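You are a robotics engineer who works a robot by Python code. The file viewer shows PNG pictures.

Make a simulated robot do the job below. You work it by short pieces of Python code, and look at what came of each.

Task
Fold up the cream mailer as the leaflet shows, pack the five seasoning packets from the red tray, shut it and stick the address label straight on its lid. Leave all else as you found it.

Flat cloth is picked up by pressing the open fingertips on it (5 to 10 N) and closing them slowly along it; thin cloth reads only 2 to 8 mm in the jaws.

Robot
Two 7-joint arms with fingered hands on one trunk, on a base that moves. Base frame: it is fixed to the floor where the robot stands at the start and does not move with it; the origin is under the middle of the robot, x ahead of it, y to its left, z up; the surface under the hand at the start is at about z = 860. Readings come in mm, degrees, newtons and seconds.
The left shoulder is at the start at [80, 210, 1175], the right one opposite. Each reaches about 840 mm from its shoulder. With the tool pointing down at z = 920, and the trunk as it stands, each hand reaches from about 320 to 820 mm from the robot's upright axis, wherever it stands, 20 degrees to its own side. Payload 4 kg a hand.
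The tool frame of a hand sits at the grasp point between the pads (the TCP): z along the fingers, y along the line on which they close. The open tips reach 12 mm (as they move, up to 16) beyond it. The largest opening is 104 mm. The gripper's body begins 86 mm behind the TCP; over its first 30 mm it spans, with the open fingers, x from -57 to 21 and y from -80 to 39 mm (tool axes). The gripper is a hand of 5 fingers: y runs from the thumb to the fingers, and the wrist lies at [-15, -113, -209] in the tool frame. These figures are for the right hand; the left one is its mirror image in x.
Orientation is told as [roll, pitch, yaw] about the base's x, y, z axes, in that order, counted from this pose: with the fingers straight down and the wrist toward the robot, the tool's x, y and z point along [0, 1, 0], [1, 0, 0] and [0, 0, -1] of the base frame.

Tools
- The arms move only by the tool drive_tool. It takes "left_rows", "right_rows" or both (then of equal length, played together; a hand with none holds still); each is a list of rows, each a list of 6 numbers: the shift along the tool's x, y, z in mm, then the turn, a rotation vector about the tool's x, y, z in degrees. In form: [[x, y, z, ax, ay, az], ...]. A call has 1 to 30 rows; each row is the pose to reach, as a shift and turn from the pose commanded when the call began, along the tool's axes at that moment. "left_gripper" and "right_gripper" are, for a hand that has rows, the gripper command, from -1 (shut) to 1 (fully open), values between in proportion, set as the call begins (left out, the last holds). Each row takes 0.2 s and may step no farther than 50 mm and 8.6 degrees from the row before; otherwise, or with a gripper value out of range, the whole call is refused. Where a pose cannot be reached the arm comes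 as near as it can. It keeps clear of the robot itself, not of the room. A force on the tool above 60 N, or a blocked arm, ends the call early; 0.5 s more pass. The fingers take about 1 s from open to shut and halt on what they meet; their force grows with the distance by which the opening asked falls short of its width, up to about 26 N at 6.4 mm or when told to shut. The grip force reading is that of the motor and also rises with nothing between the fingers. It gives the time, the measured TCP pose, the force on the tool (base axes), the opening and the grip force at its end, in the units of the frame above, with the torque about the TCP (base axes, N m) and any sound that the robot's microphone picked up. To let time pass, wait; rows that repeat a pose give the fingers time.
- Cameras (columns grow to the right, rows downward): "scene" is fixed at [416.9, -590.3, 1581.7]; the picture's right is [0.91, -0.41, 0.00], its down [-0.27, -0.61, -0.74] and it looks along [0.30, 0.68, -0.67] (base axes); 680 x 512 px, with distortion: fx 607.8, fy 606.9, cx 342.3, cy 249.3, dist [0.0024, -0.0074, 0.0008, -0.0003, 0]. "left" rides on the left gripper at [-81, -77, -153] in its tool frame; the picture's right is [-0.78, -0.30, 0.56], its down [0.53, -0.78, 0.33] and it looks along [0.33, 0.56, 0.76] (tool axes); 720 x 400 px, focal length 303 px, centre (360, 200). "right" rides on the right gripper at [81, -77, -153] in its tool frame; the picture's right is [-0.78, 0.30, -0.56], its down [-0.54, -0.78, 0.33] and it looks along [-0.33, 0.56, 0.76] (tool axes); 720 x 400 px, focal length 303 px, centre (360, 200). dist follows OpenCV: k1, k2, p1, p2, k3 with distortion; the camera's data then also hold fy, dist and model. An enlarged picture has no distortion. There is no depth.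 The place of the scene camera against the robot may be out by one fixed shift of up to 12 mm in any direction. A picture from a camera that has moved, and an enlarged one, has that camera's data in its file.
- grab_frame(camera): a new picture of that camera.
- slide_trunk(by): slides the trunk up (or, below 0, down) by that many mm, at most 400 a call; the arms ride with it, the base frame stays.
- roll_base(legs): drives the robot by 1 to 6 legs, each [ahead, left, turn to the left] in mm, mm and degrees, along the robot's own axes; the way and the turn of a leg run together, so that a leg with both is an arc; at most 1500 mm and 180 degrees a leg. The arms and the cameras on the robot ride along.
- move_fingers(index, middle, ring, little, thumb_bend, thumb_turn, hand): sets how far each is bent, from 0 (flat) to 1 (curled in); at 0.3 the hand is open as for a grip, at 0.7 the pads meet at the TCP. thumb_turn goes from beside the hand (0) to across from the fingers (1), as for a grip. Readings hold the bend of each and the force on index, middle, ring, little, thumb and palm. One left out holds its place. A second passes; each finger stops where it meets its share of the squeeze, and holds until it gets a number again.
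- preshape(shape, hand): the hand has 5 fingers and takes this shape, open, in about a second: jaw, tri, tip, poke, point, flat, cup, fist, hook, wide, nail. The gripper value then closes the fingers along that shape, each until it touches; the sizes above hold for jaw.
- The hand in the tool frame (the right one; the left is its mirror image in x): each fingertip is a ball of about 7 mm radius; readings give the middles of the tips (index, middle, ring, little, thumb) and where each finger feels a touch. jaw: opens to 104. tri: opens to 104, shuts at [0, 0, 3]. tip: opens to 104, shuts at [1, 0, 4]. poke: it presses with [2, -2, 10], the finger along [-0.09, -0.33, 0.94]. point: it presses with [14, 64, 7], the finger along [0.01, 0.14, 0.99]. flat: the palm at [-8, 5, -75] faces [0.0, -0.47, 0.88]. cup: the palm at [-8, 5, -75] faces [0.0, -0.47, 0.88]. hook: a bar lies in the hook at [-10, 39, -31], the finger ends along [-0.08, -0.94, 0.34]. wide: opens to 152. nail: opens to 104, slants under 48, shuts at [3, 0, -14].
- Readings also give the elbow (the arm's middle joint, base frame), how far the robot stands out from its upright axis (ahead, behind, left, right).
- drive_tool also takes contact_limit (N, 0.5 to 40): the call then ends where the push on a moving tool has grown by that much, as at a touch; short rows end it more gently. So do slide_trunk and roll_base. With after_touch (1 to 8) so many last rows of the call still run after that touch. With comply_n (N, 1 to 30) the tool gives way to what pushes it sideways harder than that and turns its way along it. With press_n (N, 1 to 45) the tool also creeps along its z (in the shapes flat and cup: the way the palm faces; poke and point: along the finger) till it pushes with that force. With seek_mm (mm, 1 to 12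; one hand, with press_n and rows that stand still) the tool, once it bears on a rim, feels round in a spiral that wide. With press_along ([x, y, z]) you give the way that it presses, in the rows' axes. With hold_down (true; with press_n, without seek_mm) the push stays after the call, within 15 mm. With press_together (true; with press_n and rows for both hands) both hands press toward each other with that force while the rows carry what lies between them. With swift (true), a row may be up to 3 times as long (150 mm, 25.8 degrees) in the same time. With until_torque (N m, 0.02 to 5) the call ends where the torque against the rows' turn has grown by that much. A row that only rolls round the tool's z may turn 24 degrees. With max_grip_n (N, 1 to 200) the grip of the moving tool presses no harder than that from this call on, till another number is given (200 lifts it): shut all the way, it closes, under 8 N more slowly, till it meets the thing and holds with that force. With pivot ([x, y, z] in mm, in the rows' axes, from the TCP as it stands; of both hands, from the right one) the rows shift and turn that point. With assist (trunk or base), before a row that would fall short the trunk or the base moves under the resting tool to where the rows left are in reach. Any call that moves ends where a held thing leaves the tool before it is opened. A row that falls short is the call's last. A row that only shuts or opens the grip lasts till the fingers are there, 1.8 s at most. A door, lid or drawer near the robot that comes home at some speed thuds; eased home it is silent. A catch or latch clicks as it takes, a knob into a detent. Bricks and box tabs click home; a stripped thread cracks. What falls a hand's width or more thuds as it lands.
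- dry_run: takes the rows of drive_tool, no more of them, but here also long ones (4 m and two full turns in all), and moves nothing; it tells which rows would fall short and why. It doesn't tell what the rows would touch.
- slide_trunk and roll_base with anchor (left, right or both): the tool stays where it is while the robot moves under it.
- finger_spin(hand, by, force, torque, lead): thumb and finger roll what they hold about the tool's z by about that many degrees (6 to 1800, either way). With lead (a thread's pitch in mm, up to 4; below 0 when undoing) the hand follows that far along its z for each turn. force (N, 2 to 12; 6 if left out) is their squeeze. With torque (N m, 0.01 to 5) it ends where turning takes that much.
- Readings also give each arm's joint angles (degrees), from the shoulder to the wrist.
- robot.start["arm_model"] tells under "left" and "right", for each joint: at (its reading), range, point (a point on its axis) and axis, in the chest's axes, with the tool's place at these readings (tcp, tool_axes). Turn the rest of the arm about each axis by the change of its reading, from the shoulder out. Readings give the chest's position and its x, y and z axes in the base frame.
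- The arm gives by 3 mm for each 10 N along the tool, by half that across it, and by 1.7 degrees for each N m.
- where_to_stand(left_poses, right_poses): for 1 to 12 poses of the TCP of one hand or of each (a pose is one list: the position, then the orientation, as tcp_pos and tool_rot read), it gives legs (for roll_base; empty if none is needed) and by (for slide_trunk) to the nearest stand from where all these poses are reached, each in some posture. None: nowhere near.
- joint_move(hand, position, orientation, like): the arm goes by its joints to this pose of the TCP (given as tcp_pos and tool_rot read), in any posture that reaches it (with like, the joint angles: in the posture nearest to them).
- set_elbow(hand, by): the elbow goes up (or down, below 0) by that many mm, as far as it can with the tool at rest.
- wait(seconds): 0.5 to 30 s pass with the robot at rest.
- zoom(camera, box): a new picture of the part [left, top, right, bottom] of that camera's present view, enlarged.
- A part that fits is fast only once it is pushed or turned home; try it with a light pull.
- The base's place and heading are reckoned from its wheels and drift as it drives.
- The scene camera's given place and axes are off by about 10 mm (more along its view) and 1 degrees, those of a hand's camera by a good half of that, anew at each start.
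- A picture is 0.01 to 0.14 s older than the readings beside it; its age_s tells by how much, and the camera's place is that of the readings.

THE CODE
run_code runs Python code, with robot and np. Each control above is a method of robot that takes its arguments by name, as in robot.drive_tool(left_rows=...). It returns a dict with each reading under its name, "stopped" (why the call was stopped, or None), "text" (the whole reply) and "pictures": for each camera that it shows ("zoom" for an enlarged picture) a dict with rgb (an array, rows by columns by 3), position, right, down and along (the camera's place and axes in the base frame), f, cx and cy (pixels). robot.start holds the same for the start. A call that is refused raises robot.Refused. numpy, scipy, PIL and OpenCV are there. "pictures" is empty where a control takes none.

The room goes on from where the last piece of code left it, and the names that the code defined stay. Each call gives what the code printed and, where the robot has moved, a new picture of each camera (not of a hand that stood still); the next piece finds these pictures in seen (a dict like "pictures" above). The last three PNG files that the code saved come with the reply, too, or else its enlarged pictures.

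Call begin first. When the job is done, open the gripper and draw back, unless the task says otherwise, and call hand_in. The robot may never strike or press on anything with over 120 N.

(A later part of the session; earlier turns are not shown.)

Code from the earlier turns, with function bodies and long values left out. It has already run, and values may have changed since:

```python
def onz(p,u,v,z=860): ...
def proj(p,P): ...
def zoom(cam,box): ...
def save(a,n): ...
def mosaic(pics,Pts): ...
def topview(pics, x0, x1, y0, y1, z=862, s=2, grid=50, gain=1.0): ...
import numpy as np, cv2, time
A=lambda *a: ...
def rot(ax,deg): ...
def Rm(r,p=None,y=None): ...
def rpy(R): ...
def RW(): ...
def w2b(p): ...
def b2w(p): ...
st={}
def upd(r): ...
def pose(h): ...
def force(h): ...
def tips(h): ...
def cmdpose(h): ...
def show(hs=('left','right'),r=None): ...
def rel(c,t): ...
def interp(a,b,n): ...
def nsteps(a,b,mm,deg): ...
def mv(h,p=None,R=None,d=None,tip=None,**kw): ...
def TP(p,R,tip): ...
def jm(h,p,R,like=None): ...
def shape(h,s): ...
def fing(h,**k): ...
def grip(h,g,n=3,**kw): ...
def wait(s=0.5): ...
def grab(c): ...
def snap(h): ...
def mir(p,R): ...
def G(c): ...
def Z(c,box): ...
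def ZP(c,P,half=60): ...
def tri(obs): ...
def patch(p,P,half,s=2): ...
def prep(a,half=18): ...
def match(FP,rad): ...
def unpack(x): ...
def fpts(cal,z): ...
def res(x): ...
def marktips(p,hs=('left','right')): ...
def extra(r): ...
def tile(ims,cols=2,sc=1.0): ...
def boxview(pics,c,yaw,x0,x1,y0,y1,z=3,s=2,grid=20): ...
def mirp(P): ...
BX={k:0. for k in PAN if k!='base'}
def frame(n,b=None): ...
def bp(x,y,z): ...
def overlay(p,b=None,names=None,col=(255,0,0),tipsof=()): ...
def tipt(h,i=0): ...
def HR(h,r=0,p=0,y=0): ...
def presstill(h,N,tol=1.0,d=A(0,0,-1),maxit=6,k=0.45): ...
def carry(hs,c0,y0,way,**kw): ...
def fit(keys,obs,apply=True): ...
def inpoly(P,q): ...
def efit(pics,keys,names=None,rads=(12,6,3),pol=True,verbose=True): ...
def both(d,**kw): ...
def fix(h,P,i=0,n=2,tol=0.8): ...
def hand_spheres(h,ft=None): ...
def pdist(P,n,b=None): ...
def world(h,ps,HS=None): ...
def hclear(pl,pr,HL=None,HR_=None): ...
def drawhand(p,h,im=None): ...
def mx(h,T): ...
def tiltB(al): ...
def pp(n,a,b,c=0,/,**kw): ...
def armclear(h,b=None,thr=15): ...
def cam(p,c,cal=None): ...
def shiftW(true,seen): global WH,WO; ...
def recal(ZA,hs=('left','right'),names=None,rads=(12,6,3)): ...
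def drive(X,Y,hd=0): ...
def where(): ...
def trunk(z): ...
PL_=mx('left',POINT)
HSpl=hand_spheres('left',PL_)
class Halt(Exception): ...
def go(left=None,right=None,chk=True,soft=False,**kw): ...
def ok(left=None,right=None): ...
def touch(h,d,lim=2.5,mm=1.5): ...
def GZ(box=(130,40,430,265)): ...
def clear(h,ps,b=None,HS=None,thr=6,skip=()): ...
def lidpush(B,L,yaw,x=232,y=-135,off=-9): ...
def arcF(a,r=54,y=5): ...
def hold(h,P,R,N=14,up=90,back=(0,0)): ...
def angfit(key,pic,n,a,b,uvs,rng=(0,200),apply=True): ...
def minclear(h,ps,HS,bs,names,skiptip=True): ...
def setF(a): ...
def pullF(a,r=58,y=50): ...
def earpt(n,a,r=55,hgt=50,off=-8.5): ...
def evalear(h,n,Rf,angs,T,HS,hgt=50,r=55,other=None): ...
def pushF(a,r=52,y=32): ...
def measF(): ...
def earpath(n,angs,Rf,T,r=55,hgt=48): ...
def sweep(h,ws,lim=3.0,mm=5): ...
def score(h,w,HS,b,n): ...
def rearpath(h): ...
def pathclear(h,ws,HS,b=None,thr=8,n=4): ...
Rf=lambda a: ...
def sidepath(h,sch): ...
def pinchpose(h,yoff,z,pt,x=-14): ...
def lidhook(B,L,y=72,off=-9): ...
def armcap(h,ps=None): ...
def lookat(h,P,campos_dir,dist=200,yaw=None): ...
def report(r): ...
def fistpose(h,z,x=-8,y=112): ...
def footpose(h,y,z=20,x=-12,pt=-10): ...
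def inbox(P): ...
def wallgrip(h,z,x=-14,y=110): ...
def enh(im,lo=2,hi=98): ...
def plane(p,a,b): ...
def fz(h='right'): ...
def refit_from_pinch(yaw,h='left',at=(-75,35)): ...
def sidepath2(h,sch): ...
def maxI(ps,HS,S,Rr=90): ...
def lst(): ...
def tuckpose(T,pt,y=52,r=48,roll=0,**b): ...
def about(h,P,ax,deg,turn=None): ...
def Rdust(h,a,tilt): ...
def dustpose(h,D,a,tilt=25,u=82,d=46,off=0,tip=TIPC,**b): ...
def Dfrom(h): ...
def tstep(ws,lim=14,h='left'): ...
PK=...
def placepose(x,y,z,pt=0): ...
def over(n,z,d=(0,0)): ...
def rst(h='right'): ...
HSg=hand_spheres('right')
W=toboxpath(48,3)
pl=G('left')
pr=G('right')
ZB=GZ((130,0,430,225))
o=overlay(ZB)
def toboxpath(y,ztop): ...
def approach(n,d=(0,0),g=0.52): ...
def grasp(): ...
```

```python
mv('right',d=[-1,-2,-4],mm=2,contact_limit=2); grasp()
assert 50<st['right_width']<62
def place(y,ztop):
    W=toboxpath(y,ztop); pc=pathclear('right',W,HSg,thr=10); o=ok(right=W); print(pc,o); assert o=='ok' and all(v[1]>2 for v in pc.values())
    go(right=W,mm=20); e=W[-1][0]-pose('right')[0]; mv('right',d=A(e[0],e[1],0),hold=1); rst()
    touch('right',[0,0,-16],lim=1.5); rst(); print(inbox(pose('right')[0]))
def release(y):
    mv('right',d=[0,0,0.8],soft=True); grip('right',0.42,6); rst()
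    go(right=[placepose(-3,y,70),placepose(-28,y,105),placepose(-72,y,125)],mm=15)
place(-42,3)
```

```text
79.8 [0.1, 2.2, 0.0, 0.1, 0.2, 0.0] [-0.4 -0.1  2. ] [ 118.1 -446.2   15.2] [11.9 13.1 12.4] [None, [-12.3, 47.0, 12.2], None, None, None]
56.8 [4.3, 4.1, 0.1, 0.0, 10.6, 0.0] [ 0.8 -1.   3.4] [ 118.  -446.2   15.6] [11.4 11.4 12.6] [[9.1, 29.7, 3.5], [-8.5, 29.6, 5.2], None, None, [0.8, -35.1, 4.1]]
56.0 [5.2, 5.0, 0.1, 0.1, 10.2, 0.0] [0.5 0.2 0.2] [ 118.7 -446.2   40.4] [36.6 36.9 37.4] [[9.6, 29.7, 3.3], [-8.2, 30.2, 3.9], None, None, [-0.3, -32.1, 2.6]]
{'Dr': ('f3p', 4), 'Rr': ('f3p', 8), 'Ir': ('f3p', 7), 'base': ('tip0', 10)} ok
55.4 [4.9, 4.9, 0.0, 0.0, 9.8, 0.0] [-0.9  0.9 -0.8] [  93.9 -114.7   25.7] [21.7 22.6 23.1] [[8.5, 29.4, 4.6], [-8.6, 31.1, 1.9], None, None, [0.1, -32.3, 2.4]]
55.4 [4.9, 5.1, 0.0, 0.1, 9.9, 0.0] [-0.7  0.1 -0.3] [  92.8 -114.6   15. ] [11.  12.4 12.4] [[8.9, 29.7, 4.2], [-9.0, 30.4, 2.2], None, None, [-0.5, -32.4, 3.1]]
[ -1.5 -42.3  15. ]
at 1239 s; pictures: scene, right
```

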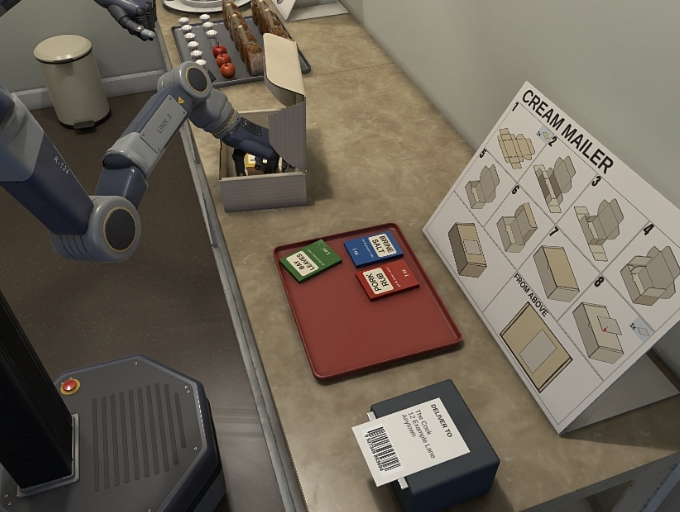

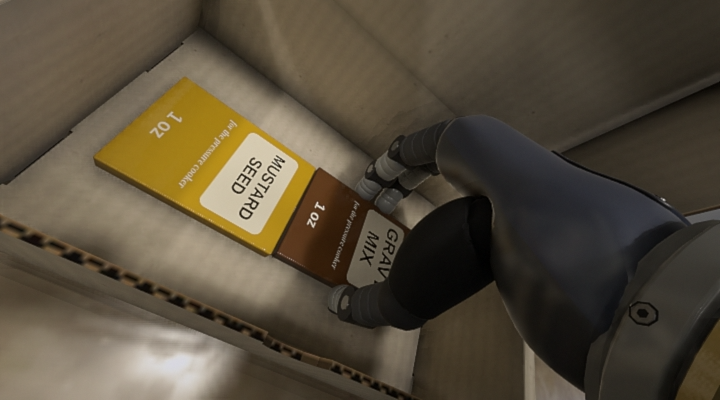

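```python
release(-42)
Rr_=Rm(0,0,30)
W=[placepose(-75,-200,125),(A(200,-437,110),Rr_),(A(212,-437,34),Rr_)]; print(ok(right=W))
go(right=W,right_gripper=-0.55,hold=2); rst(); print(np.array(st['right_fingertips']))
touch('right',[0,0,-16],lim=2); rst()
presstill('right',4,tol=1); rst()
mv('right',d=[0,-12,0],mm=2,soft=True,hold=1); rst()
save(ZP('scene',A(*PK['red'][:2],10),70)['rgb'],'a.png')
```

```text
72.4 [0.0, 0.1, 0.0, 0.0, 0.0, 0.0] [ 0.6 -0.1 -0.5] [  93.9 -113.9   17.7] [13.5 13.3 14.9] [[9.0, 28.5, 3.6], [-9.1, 30.0, 3.0], None, None, [0.6, -32.1, 2.7]]
ok
24.3 [0.0, 0.1, 0.0, 0.0, 0.1, 0.0] [-0.9 -0.1  0.3] [ 214.4 -439.3   32.7] [29.  29.2 30.3] [[9.0, 28.5, 3.6], [-9.1, 30.0, 3.0], None, None, [0.6, -32.1, 2.7]]
[[  7.5  19.    3.6]
 [ -8.2  19.2   3.5]
 [-25.3  -7.3 -55.9]
 [-36.1  -7.4 -62.7]
 [ -0.2 -20.1   2.5]]
23.6 [0.0, 0.0, 0.1, 0.1, 0.0, 0.0] [-0.6 -0.5  0.6] [ 212.1 -438.3   26. ] [21.4 22.4 23.6] [[9.0, 28.5, 3.6], [-9.1, 30.0, 3.0], None, None, [0.6, -32.1, 2.7]]
24.0 [1.0, 0.2, 0.0, 0.0, 3.6, 0.0] [-0.8 -0.3  4.9] [ 212.7 -438.7   25.7] [21.6 22.2 23.3] [[12.4, 18.6, 11.6], None, None, None, [3.9, -22.9, 12.0]]
23.9 [0.1, 0.1, 0.0, 0.0, 4.0, 0.0] [-0.1  1.   3.9] [ 213.  -450.2   25.2] [21.4 21.6 21.7] [None, None, None, None, [3.3, -23.3, 12.0]]
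at 1254 s; pictures: scene, right, a.png
```

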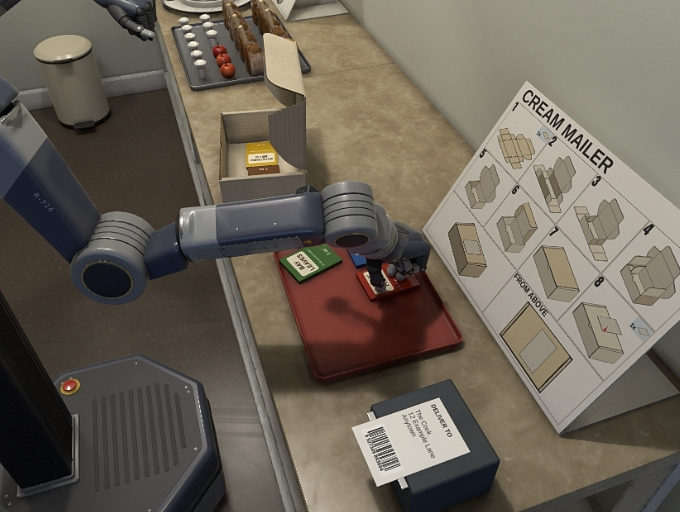

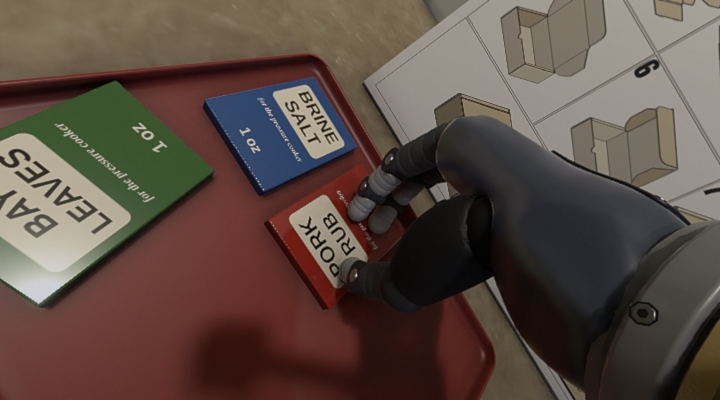

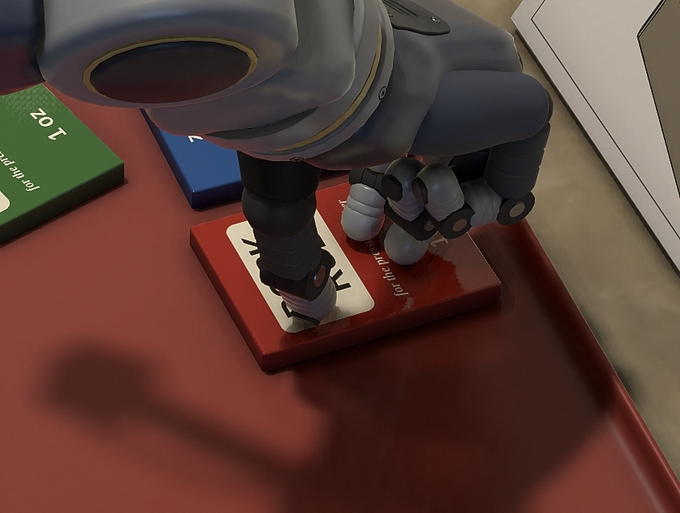

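```python
mv('right',d=[0,0,10],soft=True); go(right=(A(90,-520,140),Rm(0,0,0)),right_gripper=0.52)
def tray_view(save_as='a.png'):
    ZT=Z('scene',[265,205,475,385]); pr=G('right')
    save(np.hstack([topview([ZT],30,320,-610,-290,z=12.5,s=2.25,grid=50),topview([pr],30,320,-610,-290,z=12.5,s=2.25,grid=50)]),save_as); return ZT,pr
ZT,pr=tray_view()
```

```text
at 1257 s; pictures: scene, right, a.png
```

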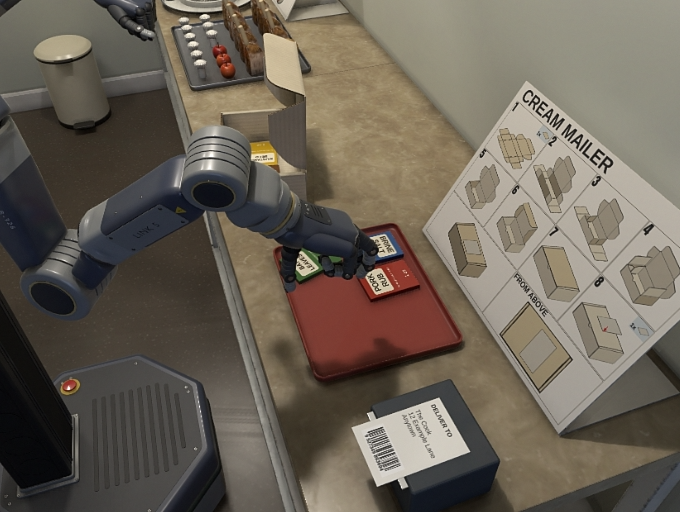

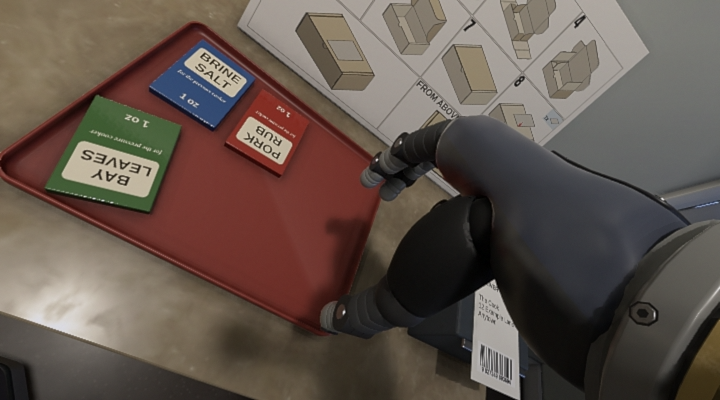

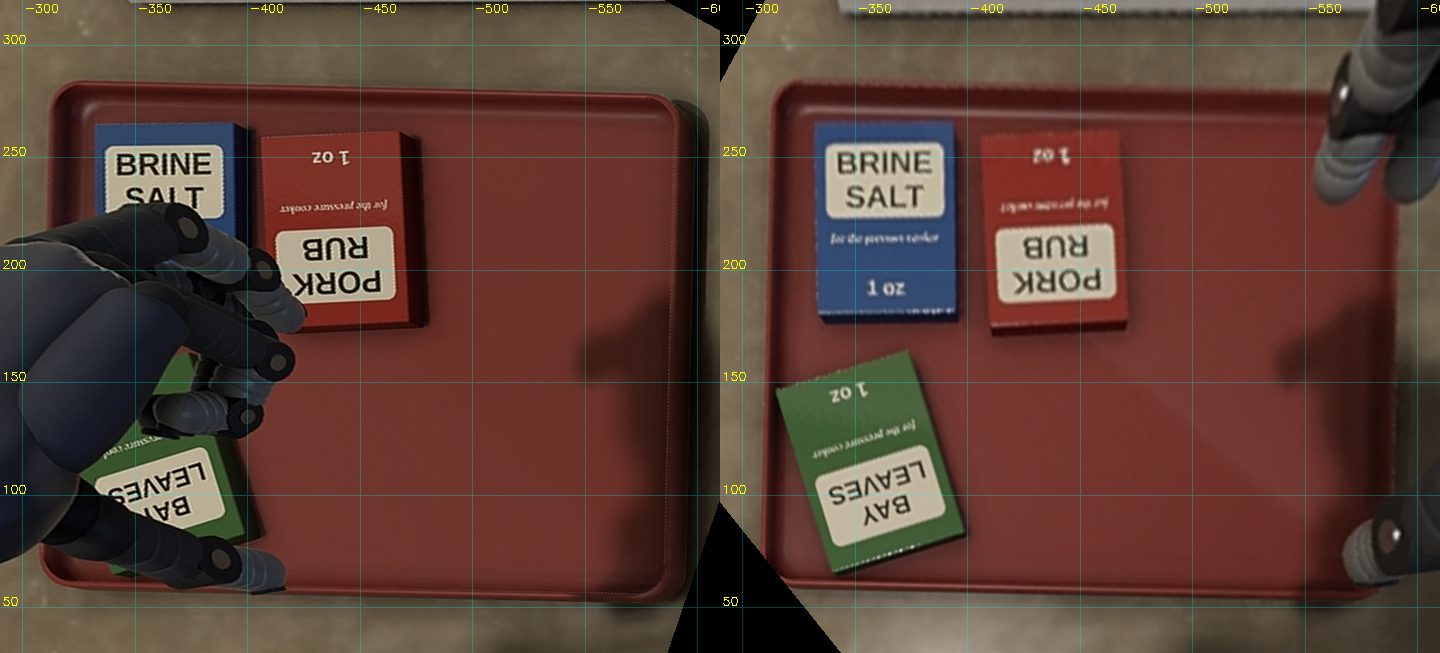

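```python
PK['red']=(217,-439,93); PK['blue']=(222.7,-363.8,91); PK['green']=(113.5,-356.8,107.1)
W=[over('red',110,(0,-9)),over('red',32,(0,-9))]; o=ok(right=W); print(o); assert o=='ok'
go(right=W,hold=1); t=tips('right')[:2].mean(0); print(t); mv('right',d=[0,-401.7-t[1],0],hold=1); print(tips('right')[:2])
touch('right',[0,0,-17],lim=1.5); rst(); print(tips('right')[:2])
mv('right',d=[0,-12,0],mm=2,soft=True,hold=1); rst(); print(tips('right')[:2])
```

```text
ok
[ 213.7 -400.2   25.8]
[[ 203.9 -403.8   26.6]
 [ 221.5 -402.8   26.8]]
81.8 [0.1, 1.3, 0.0, 0.0, 0.1, 0.0] [-0.6  0.1  0.2] [ 215.1 -448.8   15.7] [11.4 11.5 12.9] [None, [-11.8, 49.2, 9.1], None, None, None]
[[ 203.5 -403.7   11.4]
 [ 221.  -402.7   11.5]]
Traceback (most recent call last):
  File "code188", line 5, in <module>
    mv('right',d=[0,-12,0],mm=2,soft=True,hold=1); rst(); print(tips('right')[:2])
    ~~^^^^^^^^^^^^^^^^^^^^^^^^^^^^^^^^^^^^^^^^^^^
Halt: DRY: right hand would fall short: row 1 (row 1: joint 4 at its end (1 is at the shoulder); short by 8.0 mm and 0.0 degrees; the last pose is in reach with the trunk moved by -50.0 mm; with assist the robot looks for a place from which the rows are in reach) |
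at 1265 s; pictures: scene, right
```

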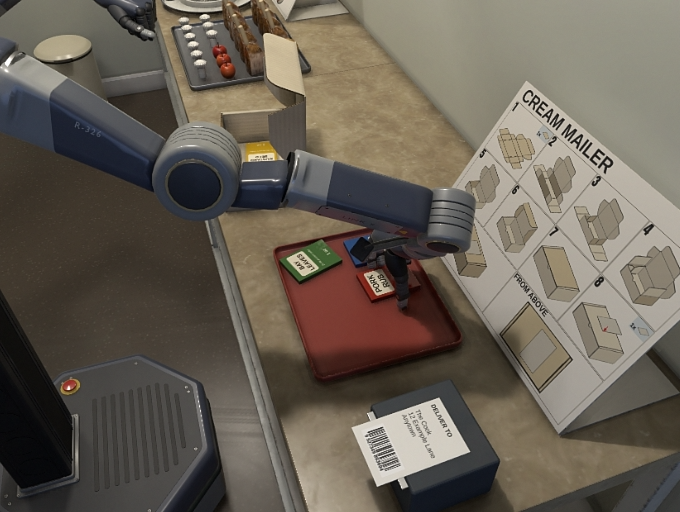

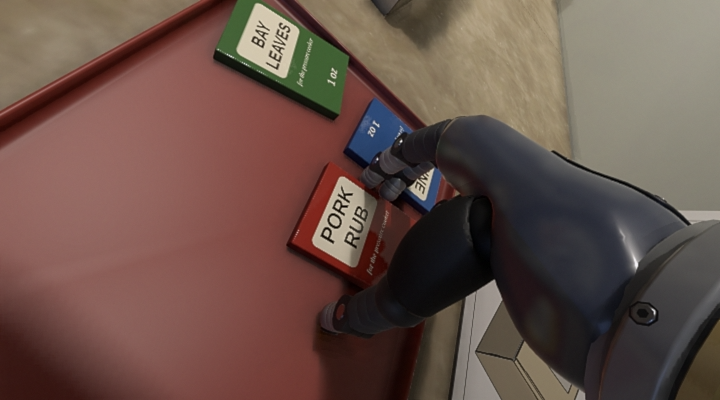

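```python
grasp(); save(ZP('scene',A(*PK['red'][:2],30),70)['rgb'],'a.png')
```

```text
82.0 [0.0, 3.3, 0.1, 0.1, 0.0, 0.1] [ 0.1 -0.6  3.1] [ 214.6 -449.    15.7] [11.6 11.6 12.6] [None, [-10.2, 47.8, 12.0], None, None, None]
56.1 [6.7, 7.1, 0.0, 0.0, 10.0, 0.0] [0.5 0.1 3.9] [ 215.  -449.2   15.8] [11.8 12.9 13.4] [[10.2, 30.4, 4.4], [-9.6, 29.7, 5.8], None, None, [0.6, -34.3, 2.5]]
56.1 [5.1, 4.9, 0.0, 0.1, 10.0, 0.0] [-0.8  0.3  0.4] [ 214.2 -450.    38.9] [34.8 35.1 36.7] [[8.5, 27.9, 4.2], [-9.0, 28.3, 3.8], None, None, [0.3, -33.2, 2.9]]
at 1271 s; pictures: scene, right, a.png
```

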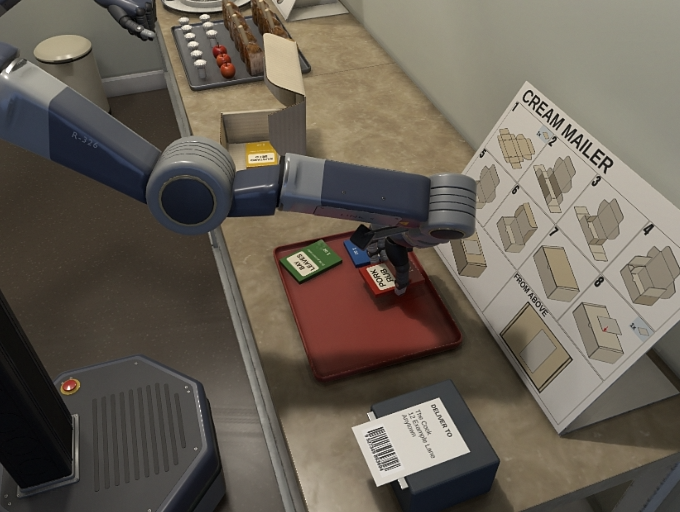

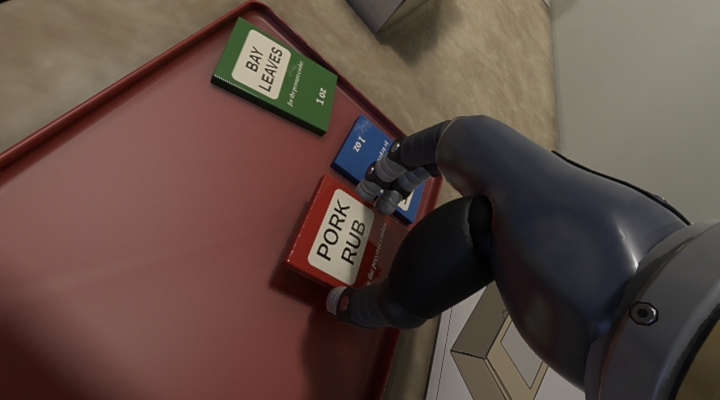

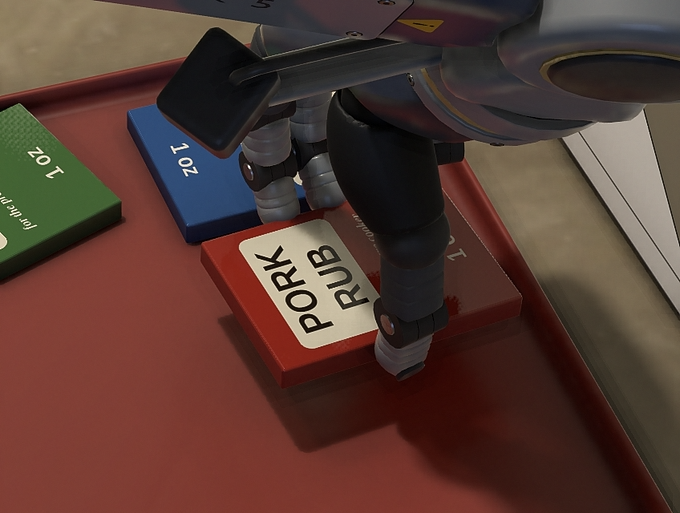

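```python
place(50,13); release(50)
save(G('right')['rgb'],'b.png')
approach('green',d=(13,-7)); print(tips('right')[[0,1,4]])
touch('right',[0,0,-18],lim=1.5); rst(); print(tips('right')[[0,1,4]])
```

```text
{} ok
56.0 [5.0, 4.8, 0.1, 0.0, 10.0, 0.1] [-1.2 -0.  -0.3] [112.8 -24.   34.8] [30.9 31.4 32.2] [[9.1, 27.9, 4.2], [-9.2, 28.1, 3.7], None, None, [0.1, -33.8, 3.4]]
56.0 [5.0, 4.9, 0.0, 0.0, 10.1, 0.0] [ 0.3 -0.4  0.1] [112.9 -24.7  23.5] [19.6 20.1 20.9] [[9.5, 28.2, 3.5], [-9.5, 27.8, 3.8], None, None, [-1.0, -34.1, 2.7]]
[ 0.7 49.8 23.5]
74.0 [0.1, 0.0, 0.0, 0.1, 0.1, 0.1] [-0.7 -0.4  0.1] [112.6 -24.5  23.7] [19.7 18.9 20.9] [[9.4, 27.5, 4.0], [-9.2, 28.3, 3.9], None, None, [-0.5, -34.0, 2.8]]
ok
[[  80.7 -326.    26.7]
 [  97.7 -320.1   26.6]
 [ 116.  -412.5   27.9]]
79.3 [0.0, 0.2, 0.0, 0.1, 0.0, 0.0] [ 0.2 -0.4  0.4] [ 101.  -368.7   17.1] [13.4 12.7 14.4] [[9.4, 27.5, 4.0], [-9.2, 28.3, 3.9], None, None, [-0.5, -34.0, 2.8]]
[[  79.  -326.5   13.4]
 [  95.6 -322.    12.7]
 [ 114.3 -413.    14.4]]
at 1298 s; pictures: scene, right, b.png
```

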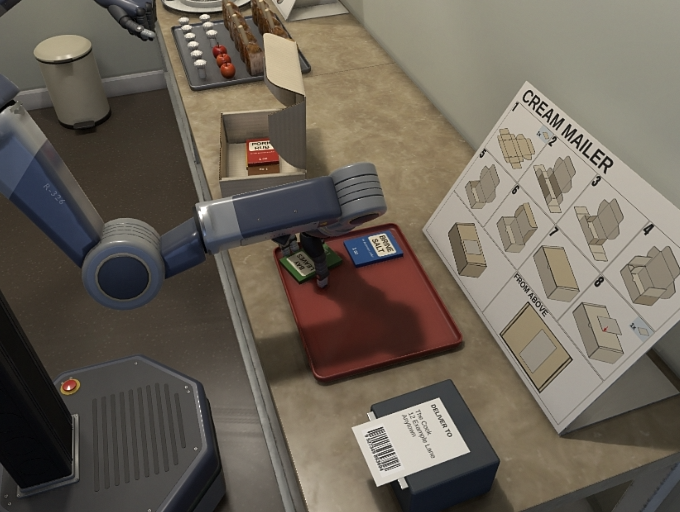

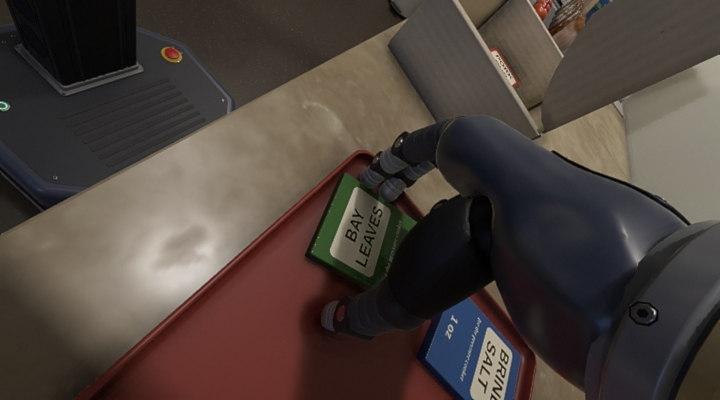

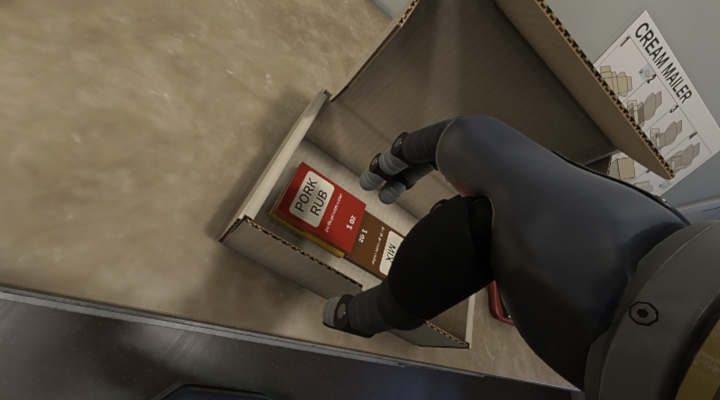

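```python
R=pose('right')[1]
mv('right',d=-R[:,1]*14,mm=2,soft=True,hold=1); rst()
mv('right',d=R[:,1]*4-R[:,0]*12,mm=2,soft=True,hold=1); rst()
pr=G('right'); grasp(); save(np.vstack([pr['rgb'],G('right')['rgb']]),'a.png')
```

```text
79.0 [0.0, 4.2, 0.0, 0.0, 0.0, 0.1] [-1.2  0.8  4.8] [ 104.2 -380.6   15.6] [12.1 11.4 12.7] [None, [-12.5, 45.5, 11.5], None, None, None]
79.6 [0.1, 0.1, 0.0, 0.0, 0.0, 0.0] [-0.6 -0.2  0.2] [ 116.3 -374.6   16.3] [12.7 12.4 13.4] [None, [-12.5, 45.5, 11.5], None, None, None]
79.4 [0.0, 2.9, 0.0, 0.0, 0.0, 0.0] [0.4 0.6 2.9] [ 115.7 -374.    16.3] [12.8 12.5 13.4] [None, [-11.6, 47.9, 12.0], None, None, None]
56.4 [5.5, 5.4, 0.0, 0.0, 9.5, 0.1] [-0.2  0.6  1.1] [ 115.5 -373.8   16.4] [12.1 12.4 12.5] [[7.8, 28.9, 3.7], [-9.7, 32.1, 5.4], None, None, [0.1, -31.7, 2.8]]
56.4 [4.8, 4.4, 0.0, 0.0, 9.2, 0.0] [1.1 0.2 0.6] [ 115.8 -373.8   39.5] [35.1 35.3 36.6] [[9.9, 30.2, 4.0], [-9.5, 31.0, 3.9], None, None, [-0.8, -32.5, 2.7]]
at 1307 s; pictures: scene, right, a.png
```

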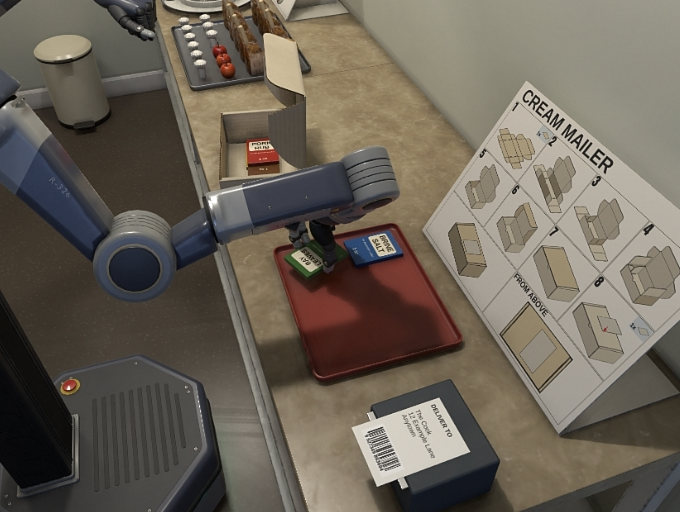

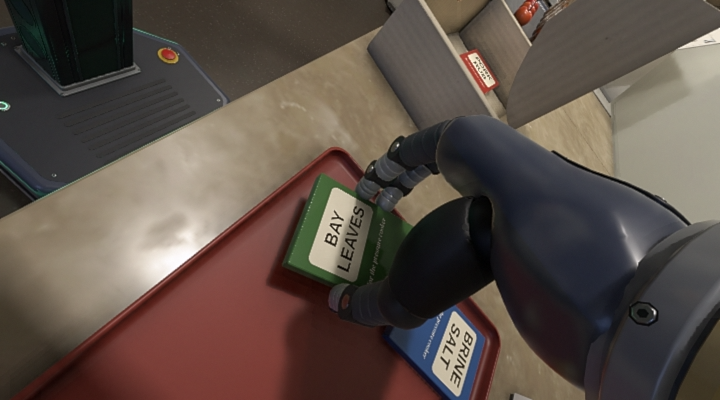

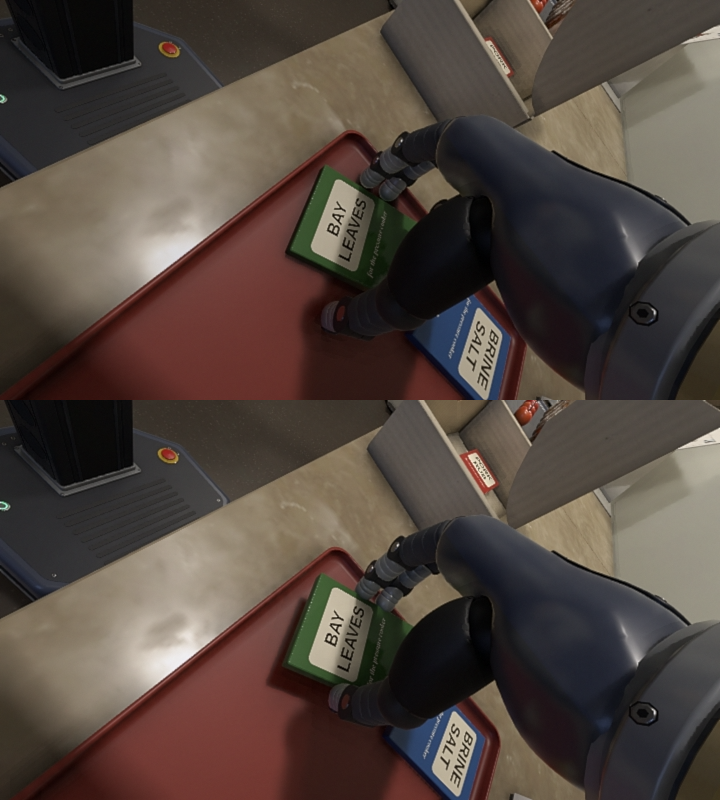

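```python
place(-39,12); release(-39)
save(G('right')['rgb'],'b.png')
approach('blue',d=(0,-6.5)); print(tips('right')[[0,1,4]])
t=tips('right')[:2].mean(0); mv('right',d=[0,-325.5-t[1],0],hold=1)
touch('right',[0,0,-18],lim=1.5); rst(); print(tips('right')[[0,1,4]])
```

```text
{'Dr': ('f3p', 7)} ok
56.5 [5.0, 4.8, 0.0, 0.1, 9.7, 0.0] [ 0.5 -0.4 -0.8] [  96.6 -111.8   31.9] [27.5 27.9 28.9] [[8.7, 30.1, 3.7], [-9.5, 30.7, 3.9], None, None, [0.0, -31.4, 2.7]]
56.4 [5.2, 4.6, 0.0, 0.1, 9.8, 0.0] [ 0.8 -0.3  0.3] [  97.1 -112.7   24.1] [19.8 20.1 20.3] [[8.7, 29.7, 4.5], [-10.1, 31.4, 3.7], None, None, [-0.3, -32.2, 2.9]]
[  2.4 -39.6  24.1]
74.2 [0.0, 0.0, 0.0, 0.0, 0.1, 0.1] [0.2 0.1 0.3] [  96.9 -113.4   24.7] [21.5 20.4 21.7] [[8.9, 30.6, 3.8], [-10.2, 30.8, 4.6], None, None, [-0.3, -31.3, 3.5]]
ok
[[ 213.8 -323.7   27.4]
 [ 228.8 -322.3   28.2]
 [ 222.7 -417.9   27.9]]
79.6 [0.0, 0.2, 0.1, 0.0, 0.1, 0.0] [ 0.3  0.5 -0.2] [ 221.5 -374.    16.4] [12.2 13.6 12.9] [[8.9, 30.6, 3.8], [-10.2, 30.8, 4.6], None, None, [-0.3, -31.3, 3.5]]
[[ 213.2 -327.7   12.2]
 [ 230.2 -327.7   13.6]
 [ 222.2 -422.4   12.9]]
at 1334 s; pictures: scene, right, b.png
```

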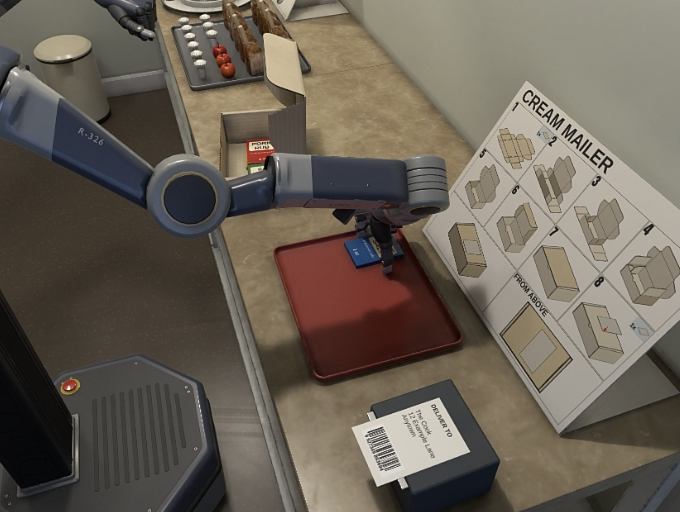

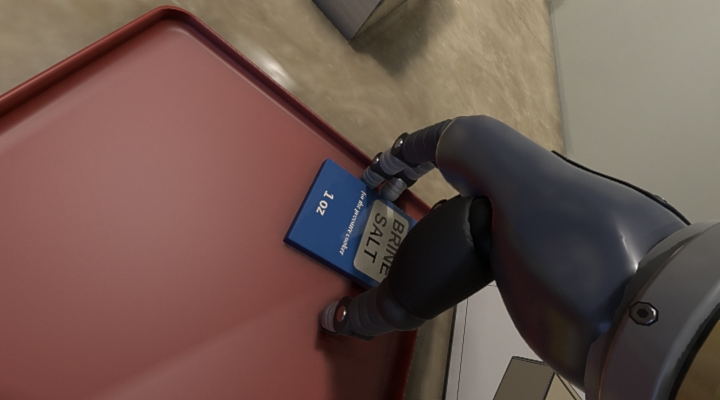

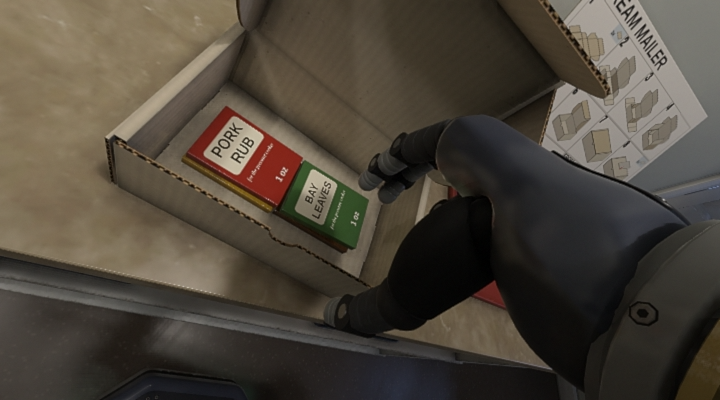

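```python
grasp(); assert 50<st['right_width']<62
place(5,21.5); release(5)
pl=G('left'); pr=G('right'); ZB=GZ((130,0,430,225))
efit([ZB,pl,pr],['x','y','yaw','L'],names=['T','Sl','Sr','F'],rads=(6,3))
save(tile([overlay(ZB),overlay(pl),Z('scene',[265,205,475,385])['rgb'],overlay(pr)],2),'a.png')
```

```text
79.7 [0.0, 3.7, 0.1, 0.1, 0.0, 0.0] [ 0.1 -0.3  3.5] [ 222.  -373.9   16.3] [12.1 13.6 12.7] [None, [-9.7, 46.8, 12.0], None, None, None]
56.5 [4.7, 6.6, 0.1, 0.0, 9.5, 0.0] [-0.3  0.5  2.3] [ 223.  -372.1   17.2] [12.8 13.5 14.7] [[8.3, 31.9, 4.3], [-8.7, 32.8, 6.8], None, None, [0.3, -31.7, 2.7]]
56.5 [3.8, 4.9, 0.1, 0.0, 8.8, 0.0] [ 1.3  0.1 -0.2] [ 221.2 -372.5   39.6] [35.4 35.8 37.1] [[8.7, 32.0, 5.0], [-8.3, 32.6, 4.5], None, None, [0.2, -30.0, 2.8]]
{} ok
56.9 [4.5, 4.9, 0.0, 0.1, 9.4, 0.0] [ 0.8 -0.8 -0.3] [103.8 -68.1  45.6] [41.7 42.  42.4] [[9.7, 32.3, 4.1], [-7.9, 32.1, 3.7], None, None, [-0.1, -28.8, 2.8]]
57.3 [4.4, 4.9, 0.0, 0.1, 9.4, 0.0] [ 0.5 -1.  -0.9] [106.8 -68.7  33.2] [29.3 29.6 30. ] [[9.0, 32.6, 4.0], [-7.8, 31.7, 3.8], None, None, [0.3, -29.5, 2.8]]
[ 3.2  5.5 33.2]
74.1 [0.0, 0.0, 0.1, 0.1, 0.0, 0.0] [0.2 0.4 0. ] [106.2 -70.3  33.1] [29.  29.5 29.9] [[8.1, 32.3, 3.9], [-8.0, 32.3, 4.7], None, None, [-0.2, -30.1, 3.7]]
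efit {'x': 102.6, 'y': -73.3, 'yaw': -11.2, 'L': 3.3} n 78 med 0.31
at 1356 s; pictures: scene, right, a.png
```

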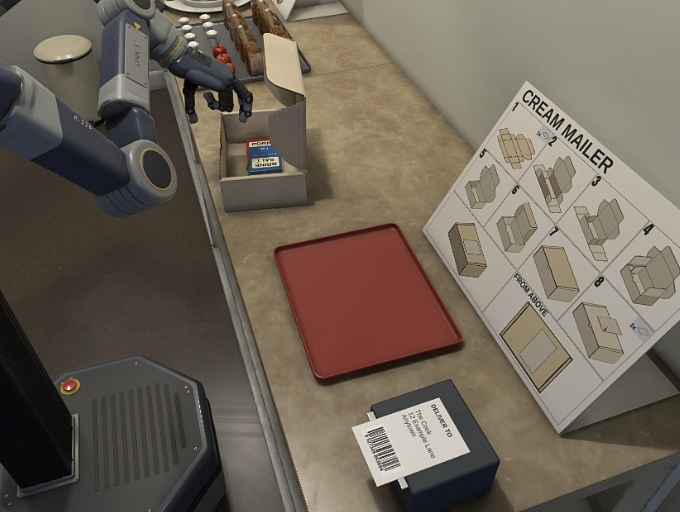

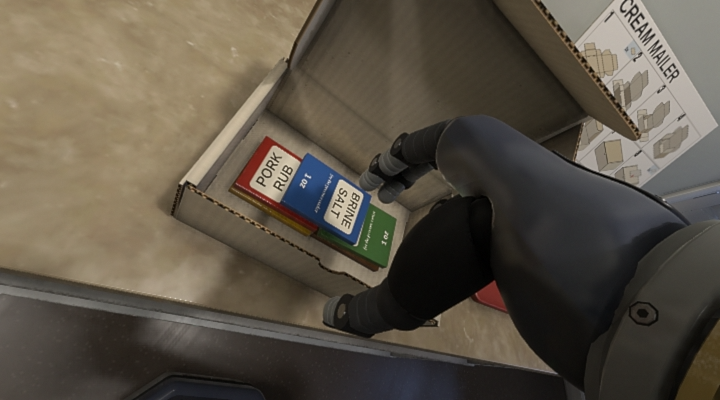

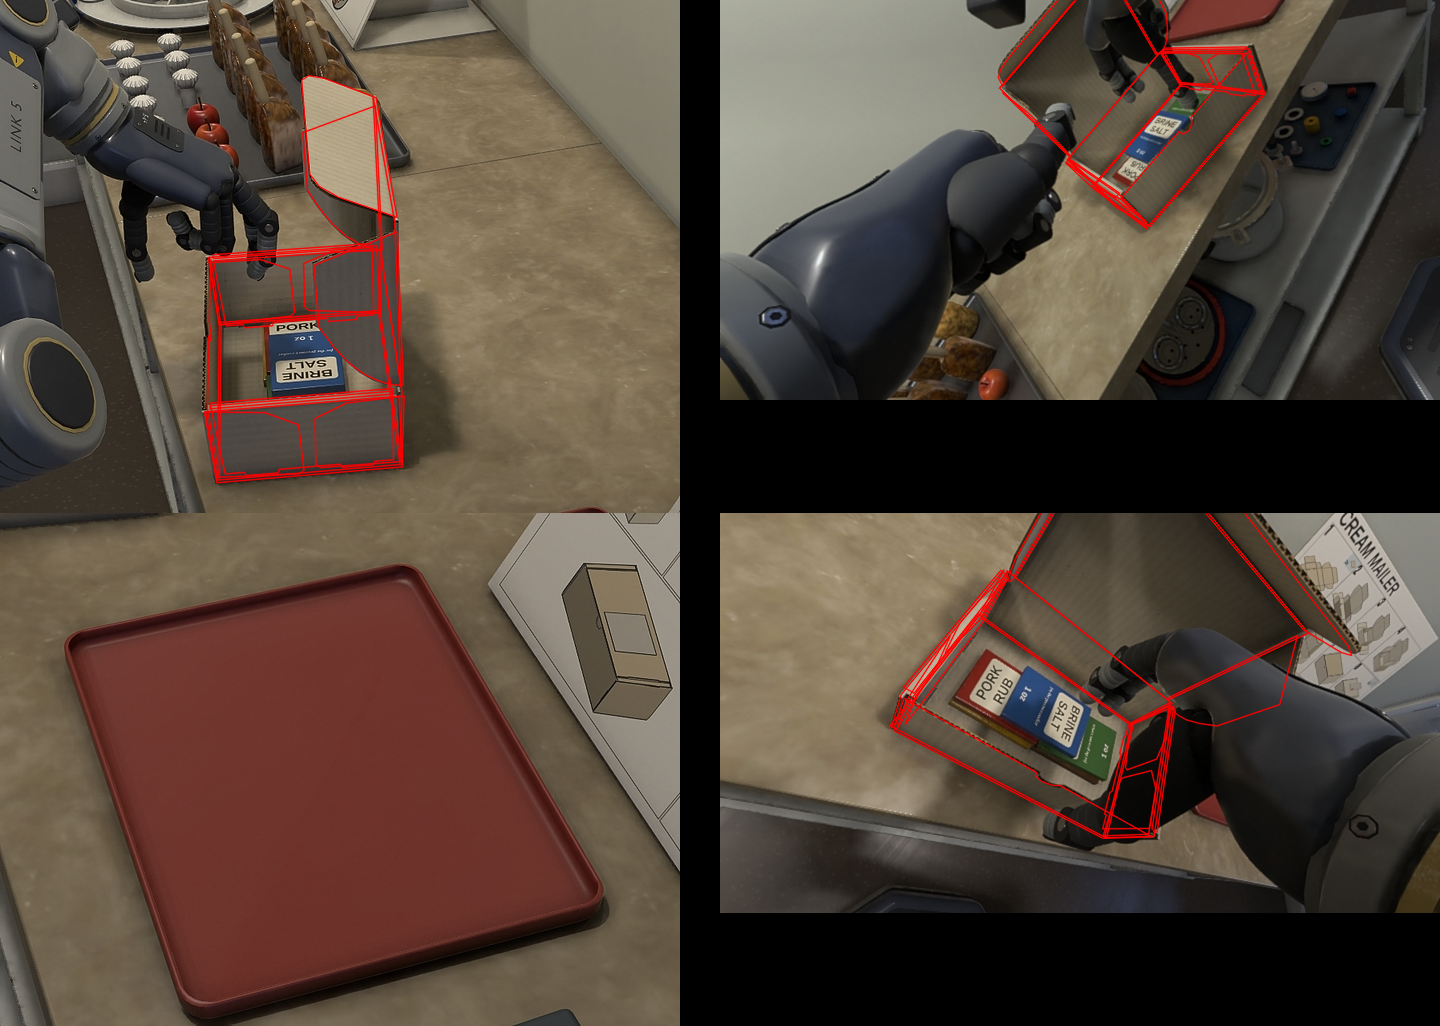

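```python
go(right=(A(-60,-260,190),Rm(0,-10,0)))
shape('right','jaw'); grip('right',-0.2,6,max_grip_n=200); print(np.array(st['right_fingertips']),st['right_bend'])
fing('right',index=0.53,middle=0.53,ring=0.42,little=0.35,thumb_bend=0.55); wait(2.5); CL=np.array(st['right_fingertips']); print(CL,st['right_bend'])
HScl=hand_spheres('right')
def stoppose(y=70,z=22,yaw=-85,pt=-5,rl=0,x=85): 
    return TP(bp(x,y,z),rot('z',BX['yaw'])@rot('y',rl)@Rm(0,pt,yaw),PL_[0])
for y,yaw,pt,rl in [(70,-90,0,10),(70,-80,0,15),(85,-80,0,10),(85,-70,0,15),(95,-70,0,10),(70,-90,10,10)]:
    P=stoppose(y,22,yaw,pt,rl); print(y,yaw,pt,rl,clear('left',P,None,HSpl,thr=14),P[0]+P[1]@A(15,-113,-209))
```

```text
[[  5.9  28.2   4.3]
 [-10.9  28.1   3.5]
 [-28.6  28.3   1. ]
 [-42.4  31.  -12.4]
 [  0.1 -28.3   2.3]] [0.54, 0.54, 0.54, 0.54, 0.53, 1.0]
[[  6.4  29.3   3.5]
 [-11.5  28.8   4.2]
 [-27.9  44.6   0.3]
 [-43.   52.9 -16.3]
 [  0.5 -27.7   2.7]] [0.53, 0.53, 0.42, 0.35, 0.54, 1.0]
70 -90 0 10 {'B': ('thd', -3), 'L': ('f0p', 4), 'BEl': ('thd', -1), 'Dl': ('f0p', 8), 'Sl': ('thd', 2), 'Il': ('thd', 7)} [297.1 138.8 223.1]
70 -80 0 15 {'B': ('thd', -7), 'L': ('f0p', 6), 'BEl': ('thd', -6), 'Dl': ('f0p', 8), 'Sl': ('thd', -3), 'Rl': ('thm', 8), 'Il': ('thd', 3)} [285.2 143.5 224.7]
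85 -80 0 10 {'B': ('tip4', -4), 'L': ('f0p', 1), 'BEl': ('tip4', -5), 'Dl': ('f0p', 3), 'Sl': ('tip4', -3), 'Rl': ('f0p', 12), 'Il': ('tip4', 3)} [270.6 161.7 228.5]
85 -70 0 15 {'B': ('tip4', -6), 'L': ('f0p', 2), 'BEl': ('tip4', -8), 'Dl': ('f0p', 3), 'Sl': ('tip4', -5), 'Rl': ('thd', 9), 'Il': ('tip4', 0)} [258.2 161.  232.7]
95 -70 0 10 {'B': ('f0p', -2), 'L': ('f0p', 0), 'BEl': ('f0p', 0), 'Dl': ('f0p', 1), 'Sl': ('tip4', -2), 'Rl': ('f0p', 8), 'Il': ('tip4', 6)} [242.  174.4 233.8]
70 -90 10 10 {'B': ('thd', -2), 'L': ('f0p', 4), 'BEl': ('thd', 0), 'Dl': ('palm', 6), 'Sl': ('thm', 4), 'Rl': ('thm', 9), 'Il': ('thd', 8)} [294.2  99.6 250. ]
at 1365 s; pictures: scene, right
```

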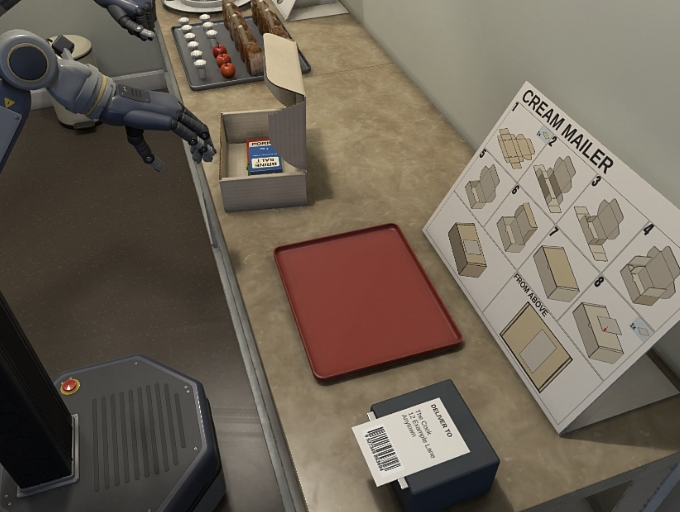

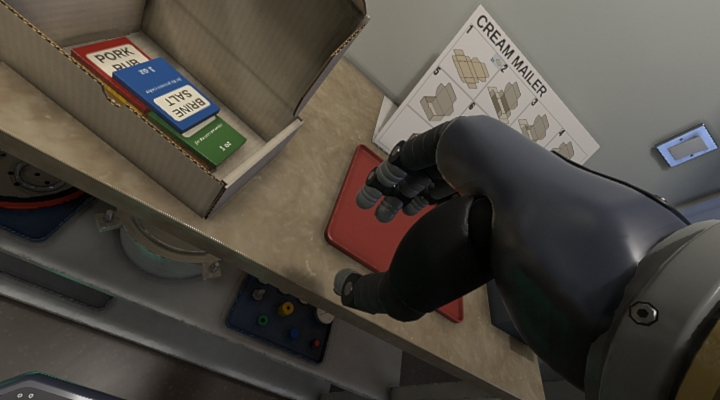

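```python
drive(-425,-30); trunk(460)
Vl=(A(-60,190,190),Rm(0,-15,-50)); Vr=(A(-60,-140,170),Rm(0,-15,0)); print(ok(left=Vl),ok(right=Vr)); 
go(left=Vl); go(right=Vr); shape('right','tip'); shape('left','point'); show()
pl=G('left'); pr=G('right'); ZB=GZ((130,0,430,225))
save(tile([overlay(ZB),overlay(pl),ZB['rgb'],overlay(pr)],2),'a.png')
```

```text
robot W [-424.6  -25.9] -0.9 chest z 441
ok ok
left p [-60.2 193.7 189.4] rpy [  0.2 -15.1 -49.9] F [ 0.7  0.8 -0.3] w 0.1 ff [0.1, 0.1, 0.1, 0.0, 0.1, 0.0] q [-70, -40, 88, 122, 80, -75, -43]
right p [ -63.3 -136.9  169.3] rpy [  0.1 -14.9  -0.3] F [-1.2  0.5  0.7] w 98.0 ff [0.0, 0.1, 0.1, 0.0, 0.0, 0.0] q [16, -24, -41, 136, -29, -66, 14]
at 1374 s; pictures: scene, right, left, a.png
```

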